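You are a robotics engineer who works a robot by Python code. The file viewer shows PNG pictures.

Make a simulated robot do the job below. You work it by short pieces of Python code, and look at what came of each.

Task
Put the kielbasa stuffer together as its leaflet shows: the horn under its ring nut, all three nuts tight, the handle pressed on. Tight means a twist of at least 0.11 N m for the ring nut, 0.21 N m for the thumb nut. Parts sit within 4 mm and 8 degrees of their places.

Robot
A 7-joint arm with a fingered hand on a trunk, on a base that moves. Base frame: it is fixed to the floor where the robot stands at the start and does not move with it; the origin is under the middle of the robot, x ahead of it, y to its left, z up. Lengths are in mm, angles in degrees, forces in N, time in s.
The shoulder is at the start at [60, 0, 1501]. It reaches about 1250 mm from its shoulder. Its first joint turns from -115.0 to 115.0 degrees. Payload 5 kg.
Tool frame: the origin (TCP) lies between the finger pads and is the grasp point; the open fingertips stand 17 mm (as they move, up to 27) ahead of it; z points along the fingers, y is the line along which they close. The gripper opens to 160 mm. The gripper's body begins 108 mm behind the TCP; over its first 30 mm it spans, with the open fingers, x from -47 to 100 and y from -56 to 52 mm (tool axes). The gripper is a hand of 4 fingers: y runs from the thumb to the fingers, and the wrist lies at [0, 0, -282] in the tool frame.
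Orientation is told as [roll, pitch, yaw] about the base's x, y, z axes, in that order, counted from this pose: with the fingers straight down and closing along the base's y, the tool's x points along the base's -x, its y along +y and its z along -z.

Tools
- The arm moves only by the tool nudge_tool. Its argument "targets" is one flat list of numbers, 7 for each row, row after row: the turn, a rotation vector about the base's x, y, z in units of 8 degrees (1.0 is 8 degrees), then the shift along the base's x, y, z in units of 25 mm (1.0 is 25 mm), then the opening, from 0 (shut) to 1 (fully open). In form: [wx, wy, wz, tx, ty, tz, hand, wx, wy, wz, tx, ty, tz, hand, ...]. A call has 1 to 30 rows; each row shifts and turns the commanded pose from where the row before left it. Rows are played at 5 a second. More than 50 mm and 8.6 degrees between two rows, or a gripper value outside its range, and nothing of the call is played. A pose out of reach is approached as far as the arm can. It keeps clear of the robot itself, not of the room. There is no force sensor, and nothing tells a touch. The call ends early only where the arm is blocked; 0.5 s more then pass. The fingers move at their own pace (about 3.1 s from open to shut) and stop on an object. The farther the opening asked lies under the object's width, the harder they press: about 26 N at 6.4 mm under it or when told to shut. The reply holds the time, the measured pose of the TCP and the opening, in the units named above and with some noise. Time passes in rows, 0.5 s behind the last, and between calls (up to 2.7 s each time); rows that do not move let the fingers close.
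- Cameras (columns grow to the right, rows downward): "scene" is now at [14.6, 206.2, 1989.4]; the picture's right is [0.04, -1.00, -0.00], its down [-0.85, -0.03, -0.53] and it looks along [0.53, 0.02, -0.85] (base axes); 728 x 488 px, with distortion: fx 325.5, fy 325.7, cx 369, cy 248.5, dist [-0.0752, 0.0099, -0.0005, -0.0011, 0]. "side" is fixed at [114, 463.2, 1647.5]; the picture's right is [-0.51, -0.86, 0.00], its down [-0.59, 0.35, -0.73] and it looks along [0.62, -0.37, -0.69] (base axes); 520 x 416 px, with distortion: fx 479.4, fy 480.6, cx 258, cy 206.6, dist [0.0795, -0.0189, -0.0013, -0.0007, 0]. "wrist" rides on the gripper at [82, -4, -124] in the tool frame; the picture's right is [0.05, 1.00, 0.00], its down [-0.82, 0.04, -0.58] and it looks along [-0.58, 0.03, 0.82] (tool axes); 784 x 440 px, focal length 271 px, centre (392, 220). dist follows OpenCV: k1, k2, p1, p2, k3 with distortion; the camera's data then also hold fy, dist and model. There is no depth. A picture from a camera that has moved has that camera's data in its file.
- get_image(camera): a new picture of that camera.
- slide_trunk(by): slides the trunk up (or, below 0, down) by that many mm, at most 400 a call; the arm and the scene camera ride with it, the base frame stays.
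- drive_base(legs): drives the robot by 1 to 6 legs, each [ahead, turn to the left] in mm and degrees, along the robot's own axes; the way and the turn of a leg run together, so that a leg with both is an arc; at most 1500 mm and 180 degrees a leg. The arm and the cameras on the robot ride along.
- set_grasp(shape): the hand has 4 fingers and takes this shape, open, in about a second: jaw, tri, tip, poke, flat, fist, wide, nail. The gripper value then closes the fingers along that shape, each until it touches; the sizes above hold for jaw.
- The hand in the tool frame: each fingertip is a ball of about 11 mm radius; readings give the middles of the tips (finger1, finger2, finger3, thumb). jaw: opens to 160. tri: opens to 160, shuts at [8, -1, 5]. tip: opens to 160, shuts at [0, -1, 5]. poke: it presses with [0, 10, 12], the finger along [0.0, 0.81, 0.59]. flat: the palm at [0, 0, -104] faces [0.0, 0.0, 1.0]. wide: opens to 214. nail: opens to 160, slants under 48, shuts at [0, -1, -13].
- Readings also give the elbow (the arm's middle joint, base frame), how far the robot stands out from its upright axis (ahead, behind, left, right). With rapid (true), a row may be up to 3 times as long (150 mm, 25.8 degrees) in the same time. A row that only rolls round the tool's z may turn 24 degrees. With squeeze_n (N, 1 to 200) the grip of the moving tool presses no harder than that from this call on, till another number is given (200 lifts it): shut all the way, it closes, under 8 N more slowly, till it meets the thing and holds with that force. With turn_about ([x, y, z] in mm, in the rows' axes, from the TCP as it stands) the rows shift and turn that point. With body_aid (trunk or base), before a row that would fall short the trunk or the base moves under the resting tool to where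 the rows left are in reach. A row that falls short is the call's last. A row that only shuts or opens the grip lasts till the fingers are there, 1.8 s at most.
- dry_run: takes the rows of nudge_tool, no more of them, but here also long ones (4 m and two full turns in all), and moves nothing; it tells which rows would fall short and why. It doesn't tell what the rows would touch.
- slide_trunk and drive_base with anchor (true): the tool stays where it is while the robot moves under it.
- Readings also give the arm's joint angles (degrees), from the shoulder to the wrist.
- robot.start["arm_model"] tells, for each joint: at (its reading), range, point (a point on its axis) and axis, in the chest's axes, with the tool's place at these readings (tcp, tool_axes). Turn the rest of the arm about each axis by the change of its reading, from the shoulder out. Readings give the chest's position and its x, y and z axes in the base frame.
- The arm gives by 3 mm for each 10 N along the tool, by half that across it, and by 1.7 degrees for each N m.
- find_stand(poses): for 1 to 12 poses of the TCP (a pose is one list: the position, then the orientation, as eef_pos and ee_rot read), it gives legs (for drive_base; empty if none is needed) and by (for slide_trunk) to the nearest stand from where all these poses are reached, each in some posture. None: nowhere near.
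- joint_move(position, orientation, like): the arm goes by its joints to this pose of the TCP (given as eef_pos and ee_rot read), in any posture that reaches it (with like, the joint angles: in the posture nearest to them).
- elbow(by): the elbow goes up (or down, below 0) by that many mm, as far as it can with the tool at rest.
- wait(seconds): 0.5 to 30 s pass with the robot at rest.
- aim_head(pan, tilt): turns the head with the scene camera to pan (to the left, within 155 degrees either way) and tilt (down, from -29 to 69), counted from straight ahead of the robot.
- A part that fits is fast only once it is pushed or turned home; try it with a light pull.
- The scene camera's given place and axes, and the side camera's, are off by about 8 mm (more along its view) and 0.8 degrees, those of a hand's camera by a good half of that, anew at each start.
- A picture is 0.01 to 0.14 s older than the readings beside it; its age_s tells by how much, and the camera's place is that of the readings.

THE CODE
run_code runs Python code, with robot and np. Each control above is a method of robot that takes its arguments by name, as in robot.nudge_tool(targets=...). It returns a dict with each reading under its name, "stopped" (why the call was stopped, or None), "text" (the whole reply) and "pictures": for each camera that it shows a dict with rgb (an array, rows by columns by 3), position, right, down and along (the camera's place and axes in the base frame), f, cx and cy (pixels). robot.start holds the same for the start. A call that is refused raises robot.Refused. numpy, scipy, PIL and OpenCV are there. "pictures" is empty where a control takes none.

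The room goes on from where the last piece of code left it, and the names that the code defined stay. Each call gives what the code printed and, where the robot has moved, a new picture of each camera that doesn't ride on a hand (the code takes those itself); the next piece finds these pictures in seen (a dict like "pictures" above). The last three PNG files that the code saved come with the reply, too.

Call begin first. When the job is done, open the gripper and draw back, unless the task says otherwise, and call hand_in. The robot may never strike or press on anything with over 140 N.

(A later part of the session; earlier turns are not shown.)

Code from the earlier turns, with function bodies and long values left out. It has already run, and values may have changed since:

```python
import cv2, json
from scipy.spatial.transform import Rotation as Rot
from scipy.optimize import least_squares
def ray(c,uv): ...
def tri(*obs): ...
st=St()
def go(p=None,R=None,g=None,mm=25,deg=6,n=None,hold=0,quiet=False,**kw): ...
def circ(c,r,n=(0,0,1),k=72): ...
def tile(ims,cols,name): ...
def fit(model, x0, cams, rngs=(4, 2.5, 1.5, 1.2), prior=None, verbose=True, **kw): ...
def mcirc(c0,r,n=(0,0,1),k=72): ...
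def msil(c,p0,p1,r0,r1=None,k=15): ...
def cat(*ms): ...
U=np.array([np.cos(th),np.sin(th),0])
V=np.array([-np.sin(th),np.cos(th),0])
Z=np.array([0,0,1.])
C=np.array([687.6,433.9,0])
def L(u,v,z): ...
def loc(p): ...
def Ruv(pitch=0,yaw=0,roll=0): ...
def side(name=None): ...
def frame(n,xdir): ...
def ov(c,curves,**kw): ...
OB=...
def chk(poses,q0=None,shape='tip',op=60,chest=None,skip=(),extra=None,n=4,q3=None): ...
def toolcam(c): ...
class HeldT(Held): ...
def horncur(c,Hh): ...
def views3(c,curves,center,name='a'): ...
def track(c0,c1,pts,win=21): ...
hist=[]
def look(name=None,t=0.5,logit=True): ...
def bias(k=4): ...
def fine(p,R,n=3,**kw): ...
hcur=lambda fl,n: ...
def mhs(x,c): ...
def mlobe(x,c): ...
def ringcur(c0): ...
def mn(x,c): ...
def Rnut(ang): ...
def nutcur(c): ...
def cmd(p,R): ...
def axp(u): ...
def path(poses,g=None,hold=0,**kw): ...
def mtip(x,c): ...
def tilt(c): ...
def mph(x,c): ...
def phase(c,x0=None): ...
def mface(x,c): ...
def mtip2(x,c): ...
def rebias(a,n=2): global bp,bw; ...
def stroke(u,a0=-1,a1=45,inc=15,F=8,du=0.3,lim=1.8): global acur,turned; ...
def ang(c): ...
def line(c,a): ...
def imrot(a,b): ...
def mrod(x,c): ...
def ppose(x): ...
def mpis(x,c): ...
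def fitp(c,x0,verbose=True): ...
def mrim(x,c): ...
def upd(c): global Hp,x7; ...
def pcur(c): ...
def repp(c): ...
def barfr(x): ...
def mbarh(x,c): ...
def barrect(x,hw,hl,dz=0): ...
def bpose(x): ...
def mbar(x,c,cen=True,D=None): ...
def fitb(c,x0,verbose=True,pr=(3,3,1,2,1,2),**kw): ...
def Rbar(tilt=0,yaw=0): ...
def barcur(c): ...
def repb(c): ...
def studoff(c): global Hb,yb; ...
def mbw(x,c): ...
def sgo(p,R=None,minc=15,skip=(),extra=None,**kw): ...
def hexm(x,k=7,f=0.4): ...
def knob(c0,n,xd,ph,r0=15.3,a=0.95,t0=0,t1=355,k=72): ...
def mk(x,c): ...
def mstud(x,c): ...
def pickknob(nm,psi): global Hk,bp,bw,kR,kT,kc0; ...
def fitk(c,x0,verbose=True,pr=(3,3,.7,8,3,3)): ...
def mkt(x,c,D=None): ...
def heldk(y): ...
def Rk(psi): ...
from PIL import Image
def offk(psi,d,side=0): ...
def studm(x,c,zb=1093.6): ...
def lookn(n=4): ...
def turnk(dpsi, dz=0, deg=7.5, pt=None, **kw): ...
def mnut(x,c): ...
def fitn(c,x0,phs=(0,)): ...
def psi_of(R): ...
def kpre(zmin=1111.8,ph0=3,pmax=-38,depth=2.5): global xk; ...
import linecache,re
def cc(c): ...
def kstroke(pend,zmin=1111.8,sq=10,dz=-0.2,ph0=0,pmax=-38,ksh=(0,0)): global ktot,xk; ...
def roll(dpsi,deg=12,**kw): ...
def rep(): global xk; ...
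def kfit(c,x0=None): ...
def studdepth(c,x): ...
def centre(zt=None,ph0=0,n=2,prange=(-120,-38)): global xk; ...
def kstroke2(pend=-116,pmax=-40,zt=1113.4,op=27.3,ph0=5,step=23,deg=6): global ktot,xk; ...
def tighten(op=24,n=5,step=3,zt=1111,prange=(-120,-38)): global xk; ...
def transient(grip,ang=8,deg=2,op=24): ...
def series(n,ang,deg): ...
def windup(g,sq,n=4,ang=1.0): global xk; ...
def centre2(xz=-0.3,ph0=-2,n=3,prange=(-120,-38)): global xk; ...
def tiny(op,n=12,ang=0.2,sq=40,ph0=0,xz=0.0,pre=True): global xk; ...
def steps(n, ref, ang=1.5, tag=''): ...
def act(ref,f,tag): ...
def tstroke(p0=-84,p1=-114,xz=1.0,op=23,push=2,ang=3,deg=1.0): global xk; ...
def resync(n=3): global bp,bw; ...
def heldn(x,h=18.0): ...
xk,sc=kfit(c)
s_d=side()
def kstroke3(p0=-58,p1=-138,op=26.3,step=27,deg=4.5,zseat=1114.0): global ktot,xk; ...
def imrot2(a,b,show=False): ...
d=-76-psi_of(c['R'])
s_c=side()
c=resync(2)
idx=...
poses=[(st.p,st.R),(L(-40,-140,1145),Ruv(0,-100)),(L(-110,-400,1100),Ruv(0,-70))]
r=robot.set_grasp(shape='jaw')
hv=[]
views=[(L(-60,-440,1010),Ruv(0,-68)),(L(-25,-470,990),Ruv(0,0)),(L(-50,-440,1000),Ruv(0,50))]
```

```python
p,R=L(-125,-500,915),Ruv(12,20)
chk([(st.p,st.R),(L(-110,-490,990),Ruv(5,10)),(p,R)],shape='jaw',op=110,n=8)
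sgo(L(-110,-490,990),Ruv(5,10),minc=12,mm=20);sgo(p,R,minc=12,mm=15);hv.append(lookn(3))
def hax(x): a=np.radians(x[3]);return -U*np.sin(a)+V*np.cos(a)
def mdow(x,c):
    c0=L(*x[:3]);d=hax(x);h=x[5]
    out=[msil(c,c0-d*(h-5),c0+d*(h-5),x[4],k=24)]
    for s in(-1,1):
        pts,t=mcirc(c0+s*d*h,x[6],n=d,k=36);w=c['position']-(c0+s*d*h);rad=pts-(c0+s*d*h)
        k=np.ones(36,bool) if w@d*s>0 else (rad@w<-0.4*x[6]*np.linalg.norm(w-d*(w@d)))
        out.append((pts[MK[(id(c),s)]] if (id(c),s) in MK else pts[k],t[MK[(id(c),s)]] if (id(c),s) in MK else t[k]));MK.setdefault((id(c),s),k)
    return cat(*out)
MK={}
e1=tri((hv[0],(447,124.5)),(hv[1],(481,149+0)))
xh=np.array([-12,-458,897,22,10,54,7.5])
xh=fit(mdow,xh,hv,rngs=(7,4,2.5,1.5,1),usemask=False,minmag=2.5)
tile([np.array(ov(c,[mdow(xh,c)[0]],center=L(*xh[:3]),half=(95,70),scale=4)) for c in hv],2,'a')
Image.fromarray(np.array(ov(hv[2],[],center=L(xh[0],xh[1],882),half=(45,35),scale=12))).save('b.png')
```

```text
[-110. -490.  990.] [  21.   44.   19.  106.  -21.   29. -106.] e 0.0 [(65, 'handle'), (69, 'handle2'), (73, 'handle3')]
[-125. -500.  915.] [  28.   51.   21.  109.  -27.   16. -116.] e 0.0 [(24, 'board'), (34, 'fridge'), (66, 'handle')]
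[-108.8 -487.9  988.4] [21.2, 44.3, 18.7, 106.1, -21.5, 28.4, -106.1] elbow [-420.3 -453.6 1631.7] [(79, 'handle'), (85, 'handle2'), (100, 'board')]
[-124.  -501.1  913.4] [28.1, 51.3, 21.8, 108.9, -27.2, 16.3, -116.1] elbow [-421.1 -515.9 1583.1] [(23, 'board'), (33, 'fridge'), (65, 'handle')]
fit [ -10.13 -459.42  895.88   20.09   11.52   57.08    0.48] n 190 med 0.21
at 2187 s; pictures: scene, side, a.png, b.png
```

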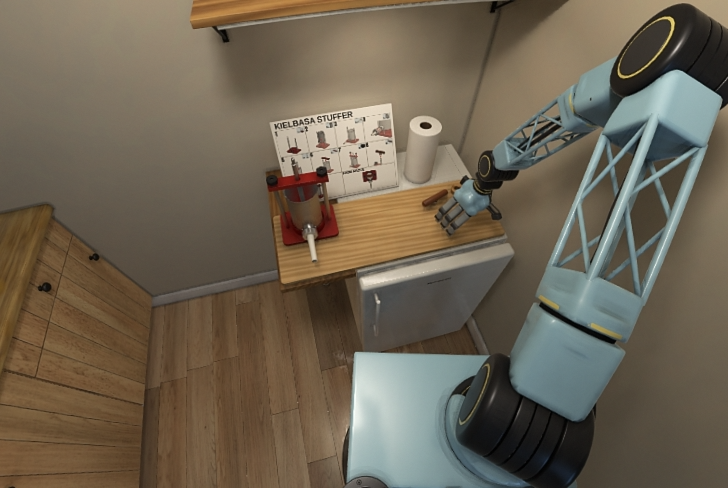

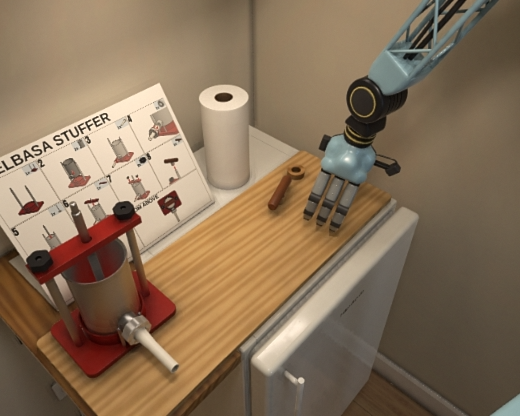

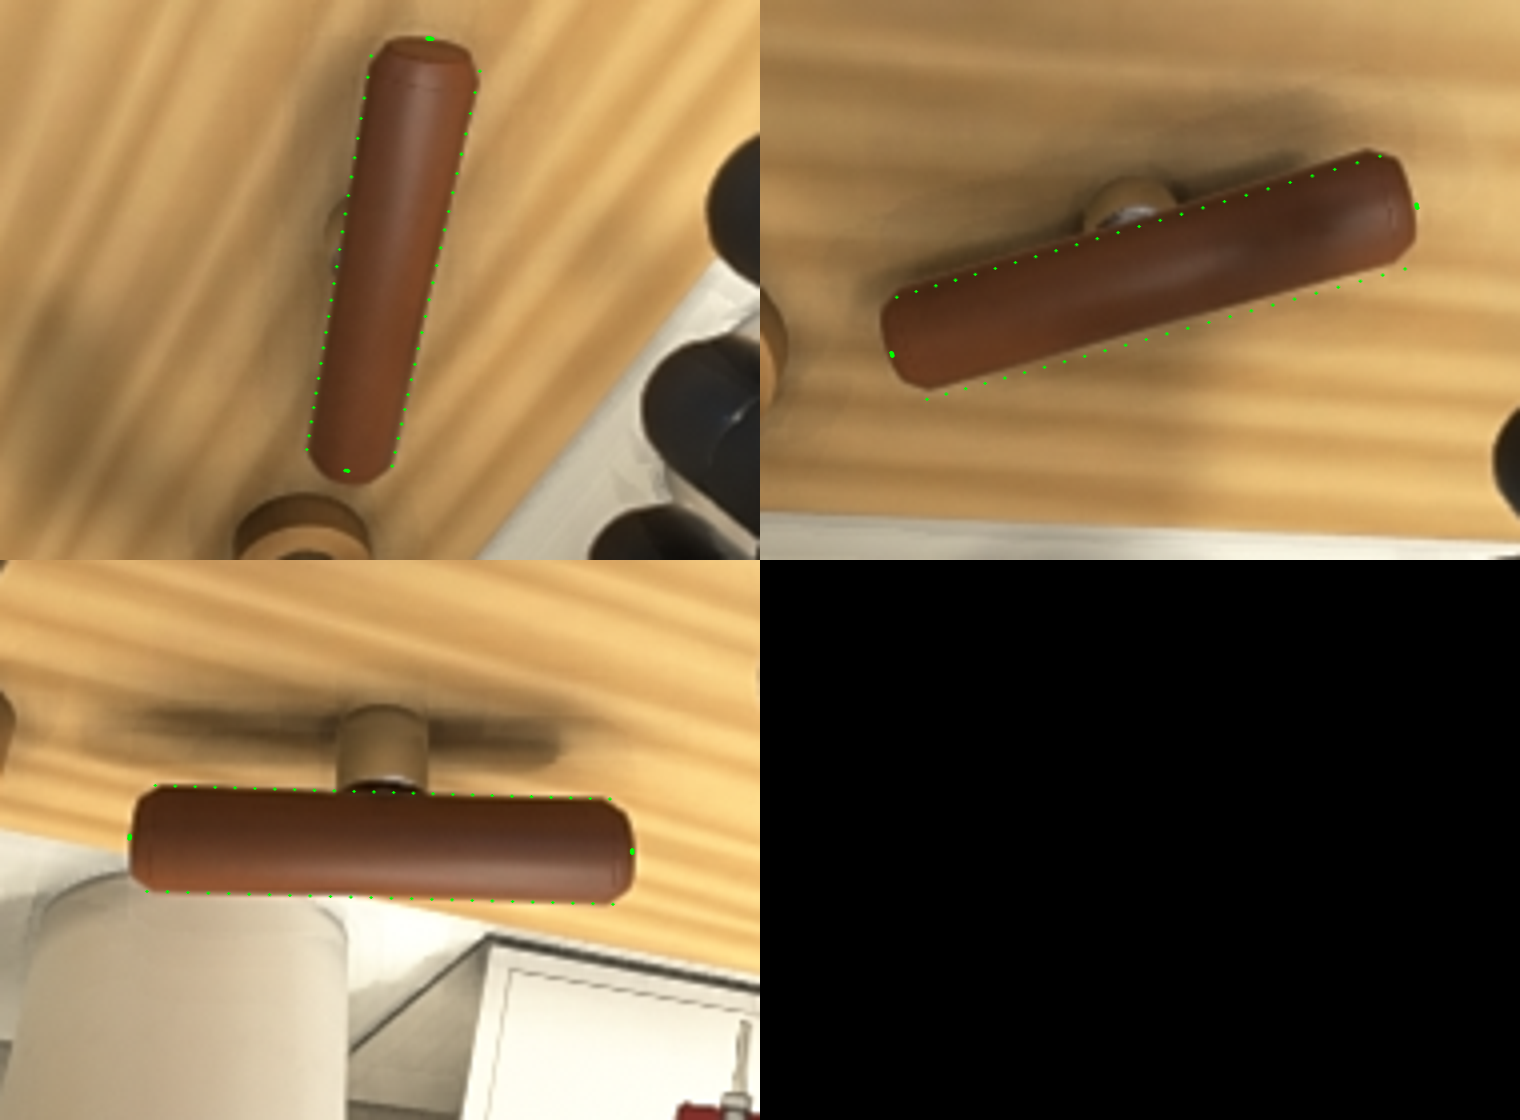

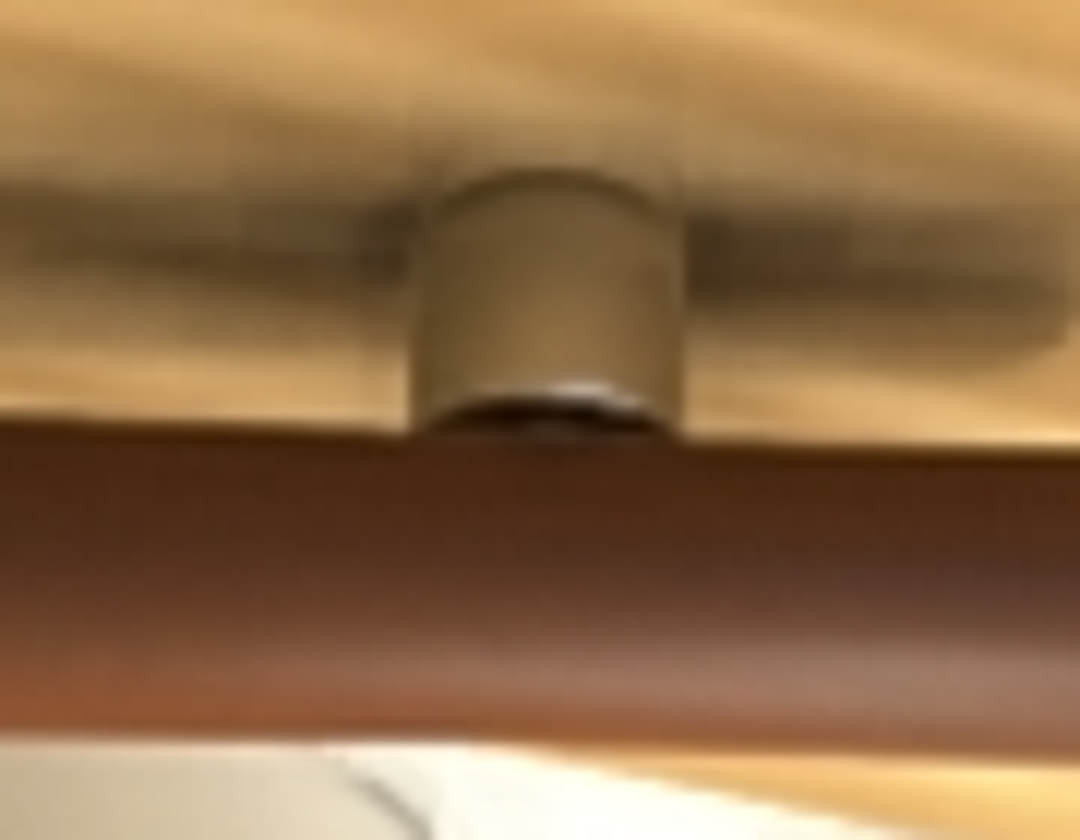

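```python
def mhan(x,c,hub=True):
    c0=L(*x[:3]);d=hax(x);h=x[5];out=[msil(c,c0-d*(h-6),c0+d*(h-6),x[4],k=24)]
    for s in(-1,1):
        key=(id(c),s);ce=c0+s*d*h;pts,t=mcirc(ce,8.2,n=d,k=36);w=c['position']-ce;rad=pts-ce;wp=w-d*(w@d);wp/=np.linalg.norm(wp)
        k=MK.setdefault(key,(rad@wp<-4) if w@d*s>0 else (rad@wp>4));out.append((pts[k],t[k]))
    if hub and c is hv[2]:
        b=L(x[0],x[1],x[7]);out.append(msil(c,b+Z*5,b+Z*14,x[6],k=8));pts,t=mcirc(b,x[6],k=48);w=c['position']-b;w[2]=0;w/=np.linalg.norm(w)
        k=MK.setdefault((id(c),0),(pts-b)@w>6);out.append((pts[k],t[k]))
    return cat(*out)
MK={};xh=fit(mhan,[-13,-459.4,899,20,11.3,56.5,10.5,867],hv,rngs=(5,3,2,1.5,1),usemask=False,minmag=1.5)
tile([np.array(ov(c,[mhan(xh,c)[0]]+([circ(L(xh[0],xh[1],z),xh[6],Z,40) for z in(887,)] if c is hv[2] else []),center=L(*xh[:3]),half=(80,65),scale=5)) for c in hv],2,'a')
```

```text
code13:60: RuntimeWarning: invalid value encountered in sqrt
  ca=r/d;sa=np.sqrt(1-ca**2)
fit [ -10.15 -459.53  895.9    20.05   11.56   55.32   10.93  865.13] n 208 med 0.15
at 2187 s; pictures: a.png
```

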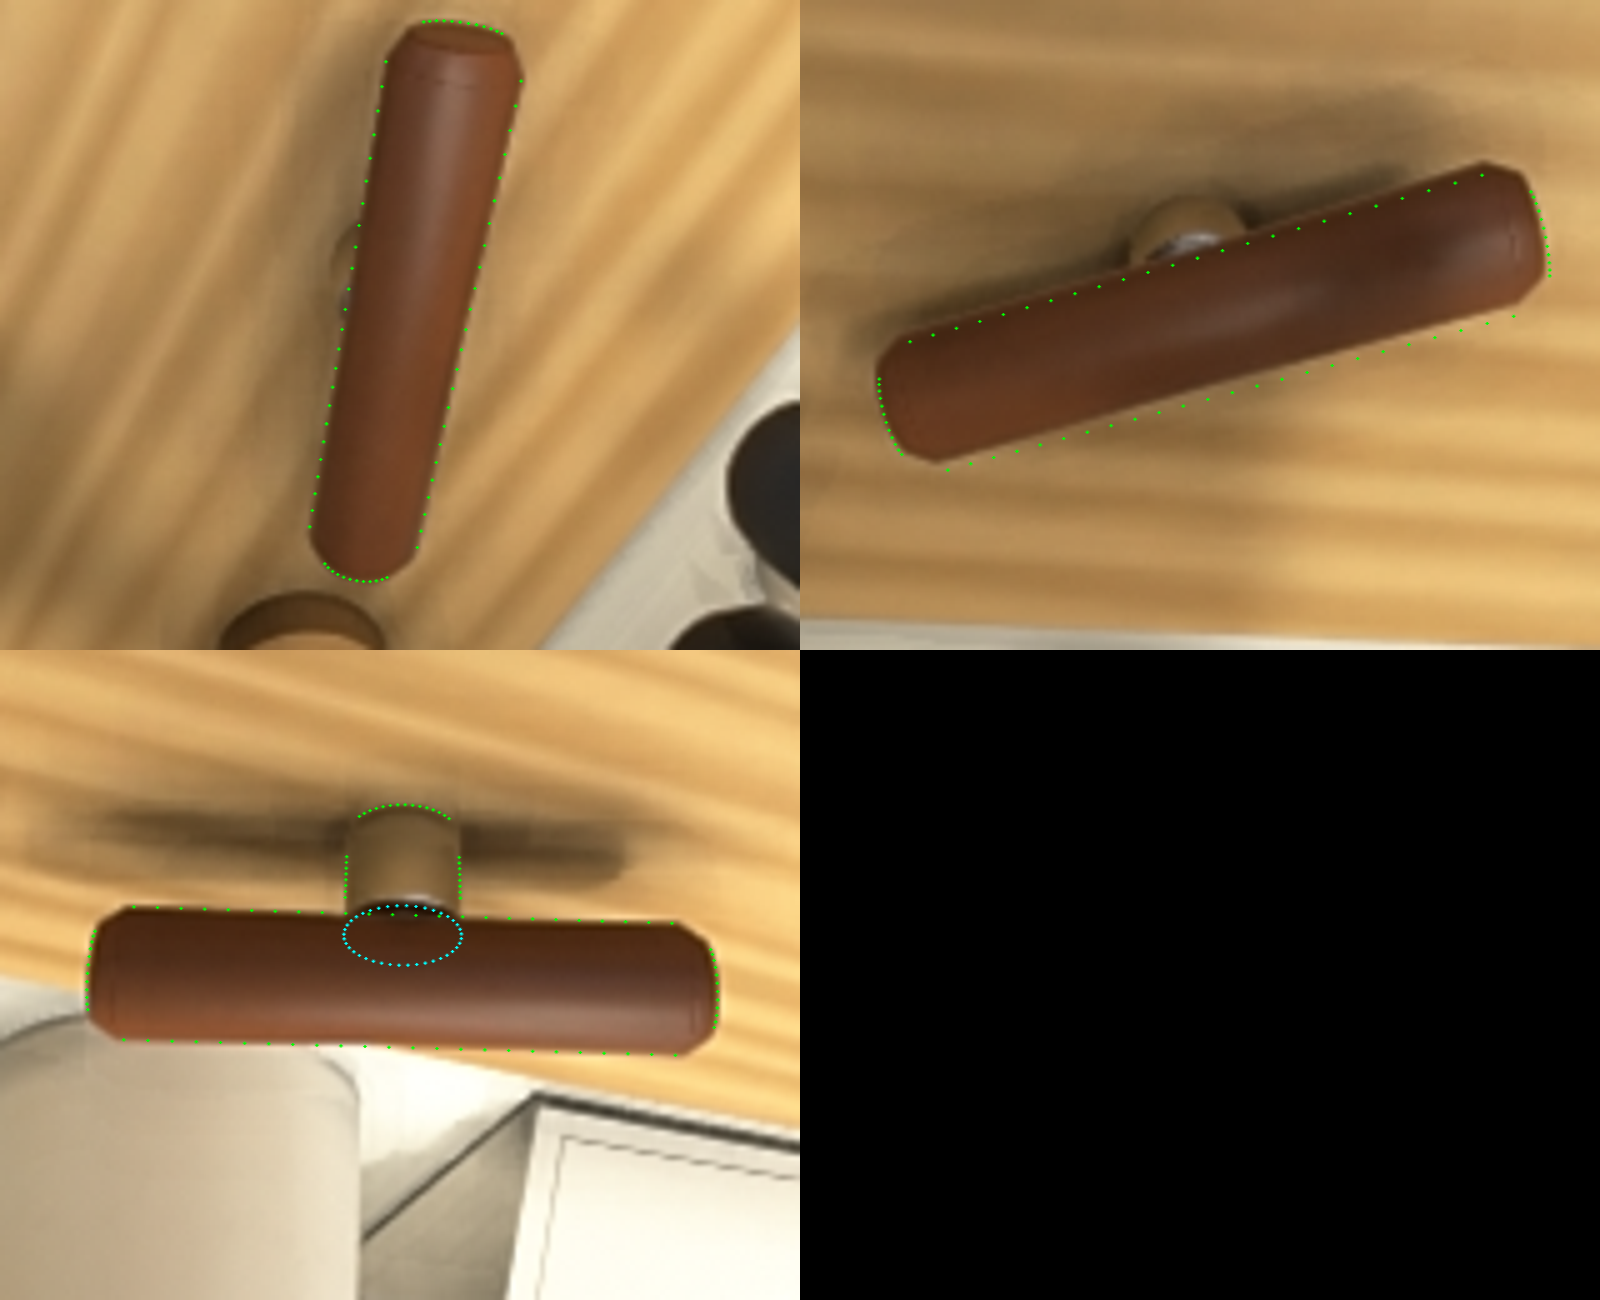

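```python
TH=16;HC=np.array([15,0,4.0])
def Rh(yaw): 
    d=hax([0,0,0,yaw]);return Rot.from_rotvec(-TH*d,degrees=True).as_matrix()@Ruv(0,yaw-90)
R=Rh(xh[3]);pg=L(*xh[:3])-R@HC;print(R[:,0]@hax(xh),R[:,2]@U,loc(pg))
OB['ring']=((45,-545,860),(45,-545,885),24)
resync(2)
poses=[(st.p,st.R),(L(-110,-480,990),Ruv(8,0)),(pg+Z*80-U*20,R),(pg+Z*42,R),(pg,R)]
sk=('handle','handle2','handle3');chk(poses[:4],shape='jaw',op=50,n=8);chk(poses[3:],shape='jaw',op=50,n=4,skip=sk,q0=[0,50,0,95,0,25,-40])
pF,RF=L(2,-2,1210)-Rh(0)@HC,Rh(0);chk([(pF-U*100,RF),(pF,RF),(pF-Z*26,RF)],shape='jaw',op=25,skip=('rod',),q0=[-35,30,-5,100,3,35,10])
```

```text
1.0000000000000002 0.25893518199878257 [  -6.  -474.   899.7]
[-110. -480.  990.] [ 18.  42.  16. 109. -18.  23. -98.] e 0.0 [(22, 'board'), (32, 'fridge'), (55, 'handle2')]
[ -26.  -474.   979.7] [ 13.  47.   9. 100.  12.  22. -55.] e 0.0 [(50, 'towel'), (52, 'handle2'), (66, 'handle3')]
[  -6.  -474.   941.7] [ 12.  52.   9.  96.  12.  21. -55.] e 0.0 [(11, 'handle2'), (31, 'towel'), (34, 'handle3')]
[  -6.  -474.   899.7] [ 14.  56.  12.  95.   4.  18. -49.] e 0.0 [(6, 'board'), (16, 'fridge'), (26, 'ring')]
[   0.9  -17.  1213.8] [-41.  30.  -8.  96.  -2.  40.  19.] e 0.0 [(44, 'shelf'), (89, 'postR'), (98, 'bar')]
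[   0.9  -17.  1187.8] [-41.  31.  -8.  97.  -2.  37.  19.] e 0.0 [(44, 'shelf'), (89, 'postR'), (98, 'bar')]
at 2188 s; pictures: scene, side
```

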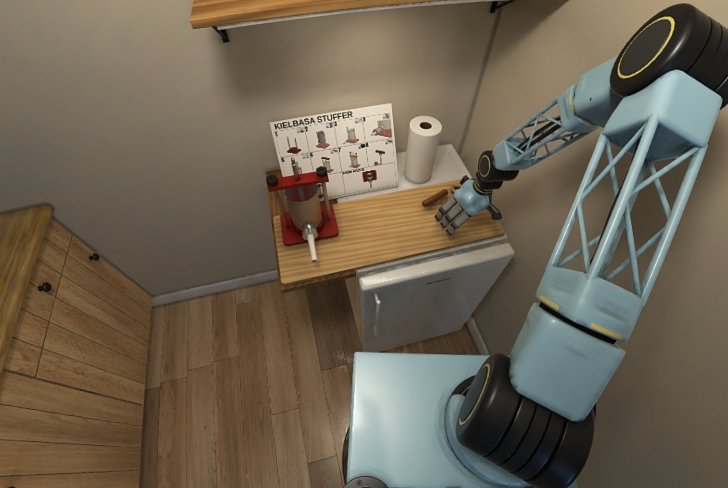

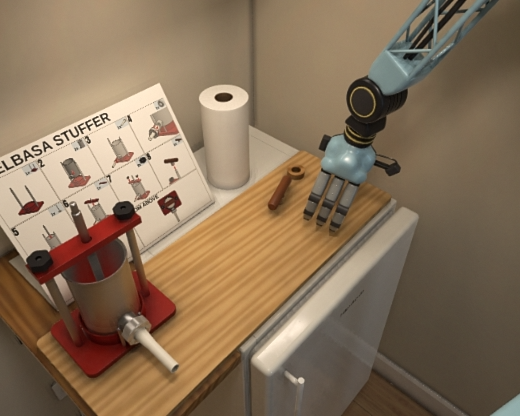

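```python
sgo(*poses[1],minc=12,mm=20);go(g=0.31,n=1,hold=1,quiet=True)
sgo(*poses[2],minc=12,mm=20);resync(2);sgo(pg-R[:,2]*38,R,minc=8,skip=sk,mm=10);c=lookn(4);print(c['bp'],c['bw']);h1=c
MK={};xh1=fit(lambda y,c_:mhan([*y,xh[4],xh[5]],c_,False),xh[:4],[c],rngs=(4,2.5,1.5,1),usemask=False,minmag=2,prior=(4,4,1,4))
hubm=lambda x,c_:cat(msil(c_,L(x[0],x[1],x[2]-29),L(x[0],x[1],x[2]-11),10.9,k=8),mcirc(L(x[0],x[1],x[2]-30.5),10.9,k=36))
tile([np.array(ov(c,k,center=L(*xh1[:3]),half=(90,110),scale=4)) for k in([],[mhan([*xh1,xh[4],xh[5]],c,False)[0],hubm(xh1,c)[0]])],2,'a')
```

```text
[-108.2 -480.4  991.7] [18.0, 42.2, 15.1, 109.2, -17.9, 22.9, -98.4] elbow [-418.5 -433.6 1643.8] [(78, 'handle'), (84, 'handle2'), (102, 'board')]
[ -25.1 -474.4  979.7] [12.4, 47.1, 8.3, 99.9, 13.2, 22.2, -56.0] elbow [-378.3 -423.7 1609.6] [(49, 'towel'), (51, 'handle2'), (65, 'handle3')]
[ -14.8 -478.5  936.7] [12.2, 51.8, 8.3, 97.2, 12.9, 20.3, -55.9] elbow [-354.6 -432.  1575.4] [(40, 'towel'), (44, 'board'), (52, 'ring')]
[ 0.9 -0.8  0.4] [-0.1  0.1 -0.3]
fit [ -10.63 -459.96  897.02   20.08] n 78 med 0.21
at 2201 s; pictures: scene, side, a.png
```

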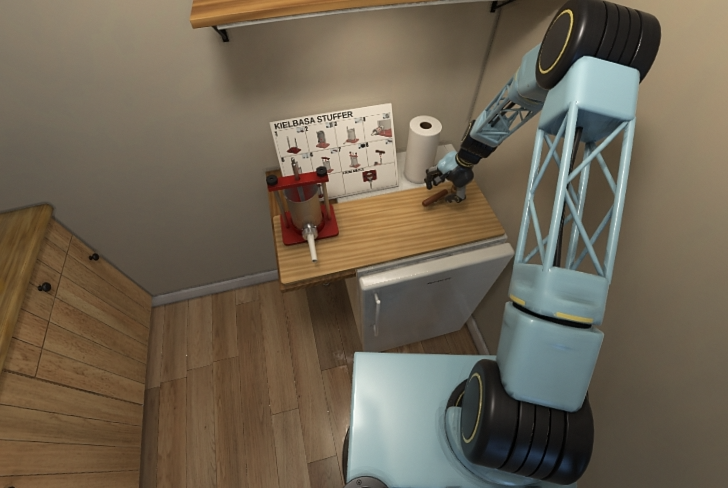

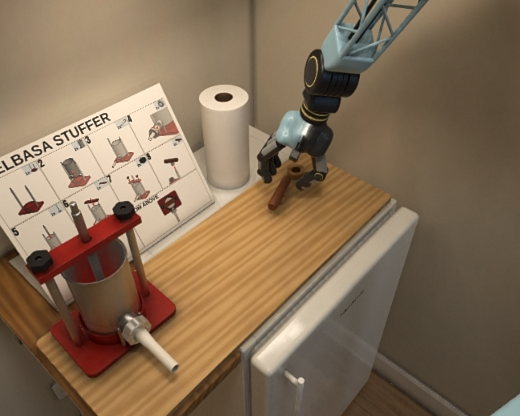

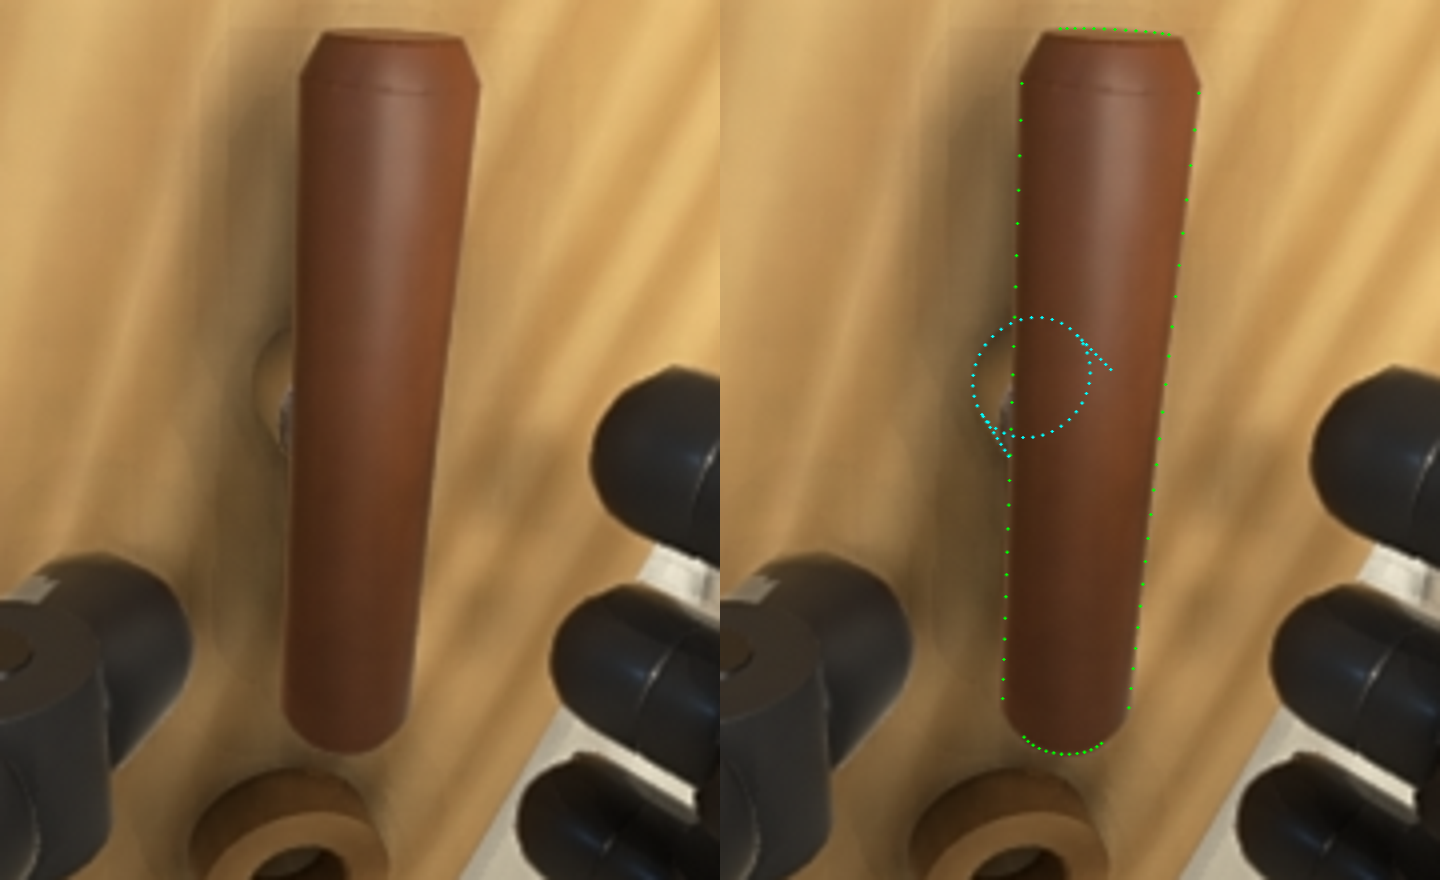

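```python
def hfr(x):
    # x: centre(3), turn about tool z, about tool y, roll about dowel (hub from tool z towards -y)
    Rm=Rot.from_euler('zyx',[0,0,0]).as_matrix()@Rot.from_rotvec([0,x[4],x[3]],degrees=True).as_matrix()@Rot.from_rotvec([x[5],0,0],degrees=True).as_matrix()
    return np.array(x[:3]),Rm[:,0],Rm[:,2]   # centre, dowel axis, hub direction
def mht(x,c,hub=True):
    c0,d,hd=hfr(x);h=55.3;out=[]
    a,b=msil(c,c0-d*(h-6),c0+d*(h-6),11.56,k=40);xs=np.r_[np.linspace(-h+6,h-6,40),np.linspace(-h+6,h-6,40)]+15;sd=(a[:,1]>c0[1]) if False else np.r_[np.zeros(40),np.ones(40)]>0
    k=MK.setdefault('s',np.where(a[:,1]>c0[1],(np.abs(xs-30)>11)&(np.abs(xs)>11)&(xs>-16),np.abs(xs)>14));out.append((a[k],b[k]))
    for s in(-1,1):
        ce=c0+s*d*h;t=np.radians(np.linspace(-50,50,12));e2=np.cross(hd,d);e1=np.cross(d,[0,1,0.]);e1/=np.linalg.norm(e1);e2=np.cross(e1,d);sg=1 if s>0 else -1
        out.append((ce+8.2*(np.outer(np.cos(t),e1*sg)+np.outer(np.sin(t),e2)),np.outer(-np.sin(t),e1*sg)+np.outer(np.cos(t),e2)))
    if hub:
        e2=np.cross(hd,d);t=np.radians(np.linspace(-30,42,12));b=c0+hd*30.5
        out.append((b+10.9*(np.outer(np.cos(t),-e2)+np.outer(np.sin(t),d)),np.outer(-np.sin(t),-e2)+np.outer(np.cos(t),d)))
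    return cat(*out)
def fith(c,x0,rngs=(3,2,1.5,1),pr=(4,4,3,4,3,8),verbose=True): return fit(mht,x0,[toolcam(c)],rngs=rngs,usemask=False,minmag=1.5,prior=pr,verbose=verbose)
MK={};bp,bw=c['bp'],c['bw'];R=Rh(xh1[3]);hc=L(xh1[0],xh1[1],896.6);pg=hc-R@HC
go(*cmd(pg-R[:,2]*8,R),mm=6,quiet=True);c=lookn(3);bp,bw=c['bp'],c['bw'];go(*cmd(pg,R),mm=4,quiet=True);c=lookn(3)
xt=fith(c,np.r_[c['R'].T@(hc-c['tcp']),0,0,TH]);print(hfr(xt)[2],c['R'].T@-Z)
off=c['R']@((xt[:3]-HC)*[0,1,0.5]);print(off)
if np.linalg.norm(off)>0.5: go(st.p+off,quiet=True);c=lookn(3);xt=fith(c,np.r_[HC,xt[3:]])
hA=c;xtA=xt.copy()
tile([np.array(ov(toolcam(c),k,crop=(320,30,500,300),scale=3.5)) for k in([],[mht(xt,toolcam(c))[0]])],2,'a')
```

```text
fit [12.97 -0.24  4.48 -0.12  0.45 16.25] n 86 med 0.18
[ 0.  -0.3  1. ] [ 0.  -0.3  1. ]
[-0.1 -0.1 -0.3]
at 2206 s; pictures: scene, side, a.png
```

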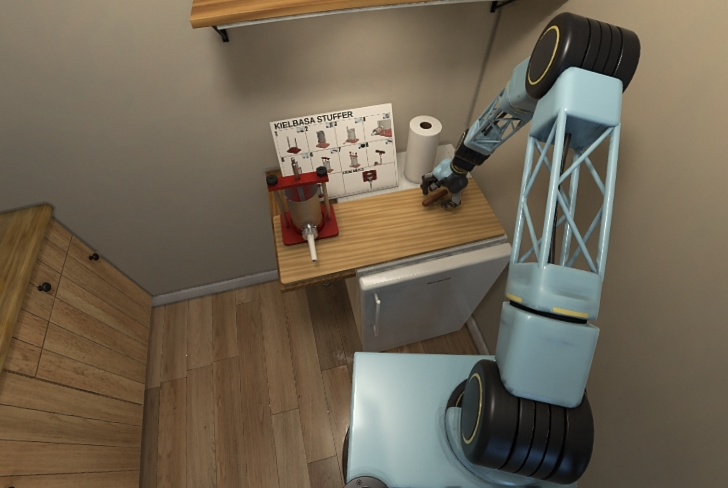

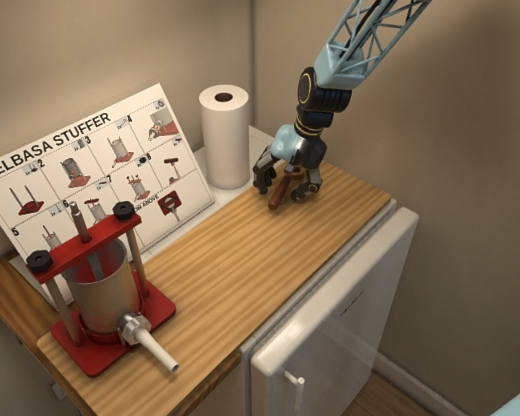

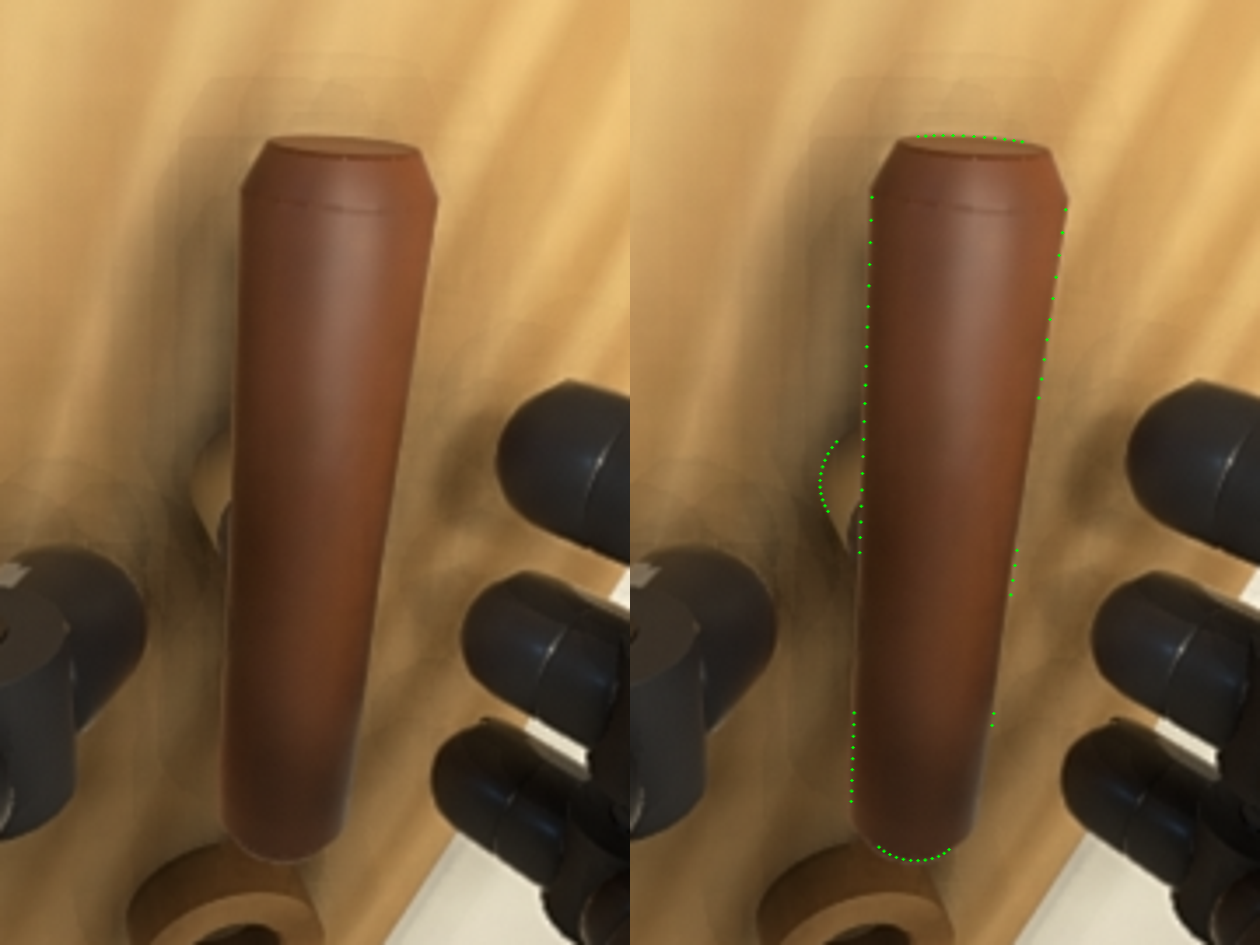

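```python
go(st.p+st.R[:,2]*0.8,quiet=True)
go(g=0.19,n=1,hold=1,quiet=True,squeeze_n=7);go(g=0.0,n=1,hold=4,quiet=True,squeeze_n=7);c1=lookn(2);x1=fith(c1,xt);print(c1['open'],c1['tips'].tolist())
go(g=0.0,n=1,hold=2,quiet=True,squeeze_n=12);c2=lookn(2);x2=fith(c2,x1);print(c2['open'],c2['tips'].tolist())
assert abs(x2[2]-4)<3.5 and abs(x2[1])<3
go(st.p+Z*6,mm=2,quiet=True);go(st.p+Z*24,mm=6,quiet=True);c3=lookn(3);xt=fith(c3,x2);print(c3['open'])
tile([np.array(ov(toolcam(k),[mht(x,toolcam(k))[0]] if i else [],crop=(320,30,500,300),scale=3)) for i,(k,x) in enumerate(((c2,x2),(c2,x2),(c3,xt)))],3,'a')
```

```text
fit [13.4   0.24  3.44  0.82  0.63 16.49] n 82 med 0.13
20.9 [[29.8, 21.1, 5.5], [-0.6, 19.7, 6.4], [-30.3, 19.4, 6.7], [-0.3, -23.1, 3.5]]
fit [13.4   0.43  3.77  1.02 -0.25 16.95] n 84 med 0.17
20.3 [[29.8, 21.1, 5.5], [-0.6, 19.7, 6.4], [-29.6, 19.1, 6.6], [-0.3, -23.1, 3.5]]
fit [13.46  0.08  2.82  0.68  0.53 17.14] n 84 med 0.16
20.0
at 2216 s; pictures: scene, side, a.png
```

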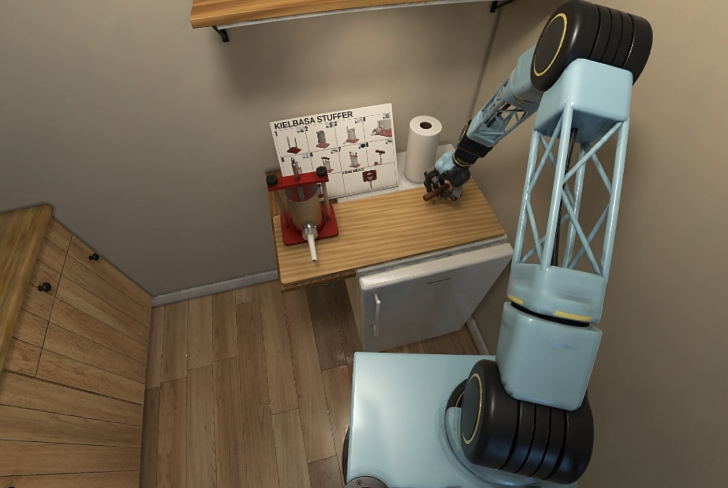

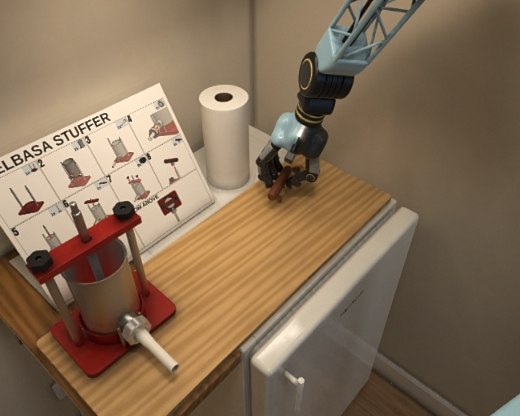

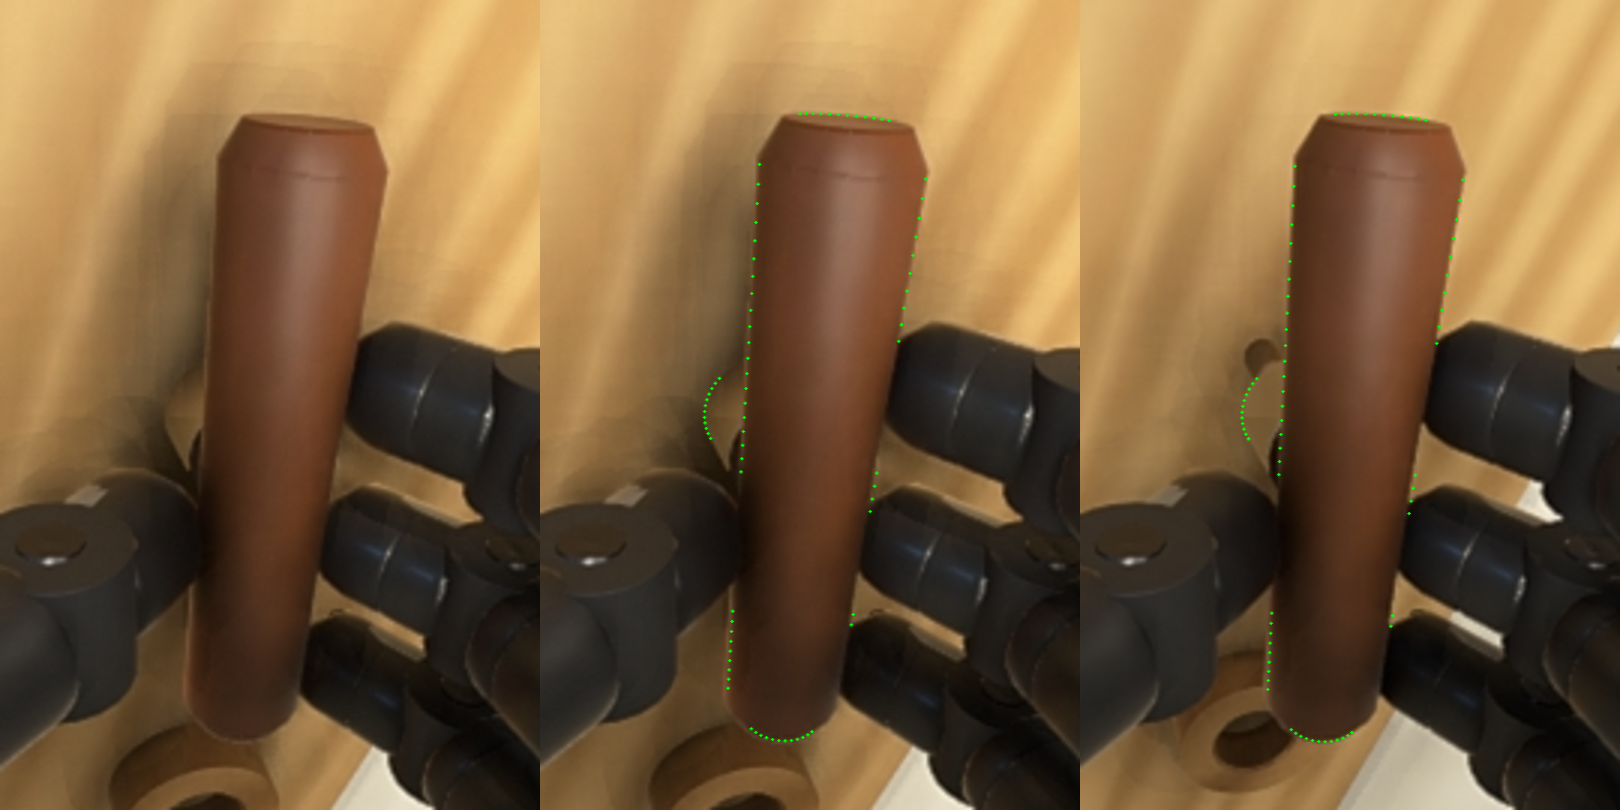

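```python
def heldh(x):
    c0,d,hd=hfr(x);return HeldT(c0+hd*30.5,frame(-hd,d))   # origin: hub mouth, z up, x along dowel
Hh=heldh(xt);RH=frame(Z,V);c0_,d_,hd_=hfr(xt)
ex=np.array([[*(c0_+d_*t),12] for t in np.linspace(-50,50,7)]+[[*(c0_+hd_*20),11]])
resync(2);rod0=np.array([1.5,-2.0])
pA=Hh.tool(L(rod0[0]+21,rod0[1]-18,1181),RH);pB=Hh.tool(L(rod0[0]+21,rod0[1]-65,1181),RH)
poses=[(st.p,st.R),(L(-50,-465,1000),st.R),(L(-70,-380,1120),pA[1]),(L(-40,-150,1215),pA[1]),pB,pA]
chk(poses,shape='jaw',op=22,n=8,skip=sk,extra=ex)
for p,R in poses[1:4]: sgo(p,R,minc=12,skip=sk,extra=ex,mm=20)
resync(2);rv=[]
for p,R in (pB,pA):
    sgo(p,R,minc=5,skip=sk,extra=ex,mm=12);c=lookn(5);rv.append(c);print(c['bp'],c['bw'],c['open']);xt=fith(c,xt)
pinm=lambda x,c_:cat(mcirc(L(x[0],x[1],x[2]),x[3],k=30))
tile([np.array(ov(c,k(c),center=L(*rod0,1165),half=45,scale=7)) for k in(lambda c:[],lambda c:[pinm([*rod0,1172.9,4.2],c)[0]]) for c in rv],2,'a');tile([c['rgb'] for c in rv],2,'b')
```

```text
[ -50. -465. 1000.] [ 14.  43.   9. 105.  13.  21. -56.] e 0.0 [(29, 'board'), (35, 'towel'), (39, 'fridge')]
[ -70. -380. 1120.] [ -6.  28.  -5. 114.  15.  22. -28.] e 0.0 [(76, 'towel'), (98, 'board'), (108, 'fridge')]
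[ -40. -150. 1215.] [-36.  23. -14. 108.   5.  33.   3.] e 0.0 [(84, 'rod'), (87, 'postR'), (90, 'shelf')]
[  21.7  -80.4 1214.3] [-40.  30. -14.  96.   4.  38.   9.] e 0.0 [(29, 'shelf'), (30, 'rod'), (68, 'postR')]
[  21.7  -33.4 1214.3] [-44.  31. -14.  94.   4.  39.  13.] e 0.0 [(16, 'rod'), (29, 'shelf'), (78, 'postR')]
[ -49.7 -465.4 1000. ] [13.3, 43.4, 9.2, 104.4, 12.7, 21.6, -55.6] elbow [-398.8 -415.8 1636.4] [(76, 'towel'), (98, 'board'), (108, 'fridge')]
[ -68.7 -381.6 1120.6] [-7.0, 27.8, -5.4, 113.8, 16.6, 22.3, -29.3] elbow [-457.1 -283.6 1722.1] [(143, 'towel'), (144, 'shelf'), (203, 'hshelf')]
[ -41.6 -150.2 1215.2] [-36.6, 22.6, -14.4, 108.1, 5.0, 32.9, 2.8] elbow [-506.1 -166.7 1744.7] [(85, 'rod'), (87, 'postR'), (93, 'shelf')]
[  22.6  -80.8 1212.2] [-41.4, 30.2, -15.4, 96.2, 5.8, 37.8, 7.6] elbow [-459.9 -125.3 1712.1] [(28, 'shelf'), (29, 'rod'), (66, 'postR')]
[ 0.8  0.2 -2.1] [ 0.1 -0.2  0.2] 19.5
fit [13.47 -0.28  2.81  0.86  0.48 15.53] n 79 med 0.13
[  22.1  -33.4 1213.3] [-45.4, 31.4, -15.9, 94.2, 4.7, 38.9, 12.2] elbow [-459.7 -102.3 1705.8] [(15, 'rod'), (29, 'shelf'), (77, 'postR')]
[-1.1  0.1 -1.3] [ 0.  -0.1  0.1] 19.2
fit [13.44 -0.77  2.69  0.77  0.81 14.39] n 85 med 0.1
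at 2237 s; pictures: scene, side, a.png, b.png
```

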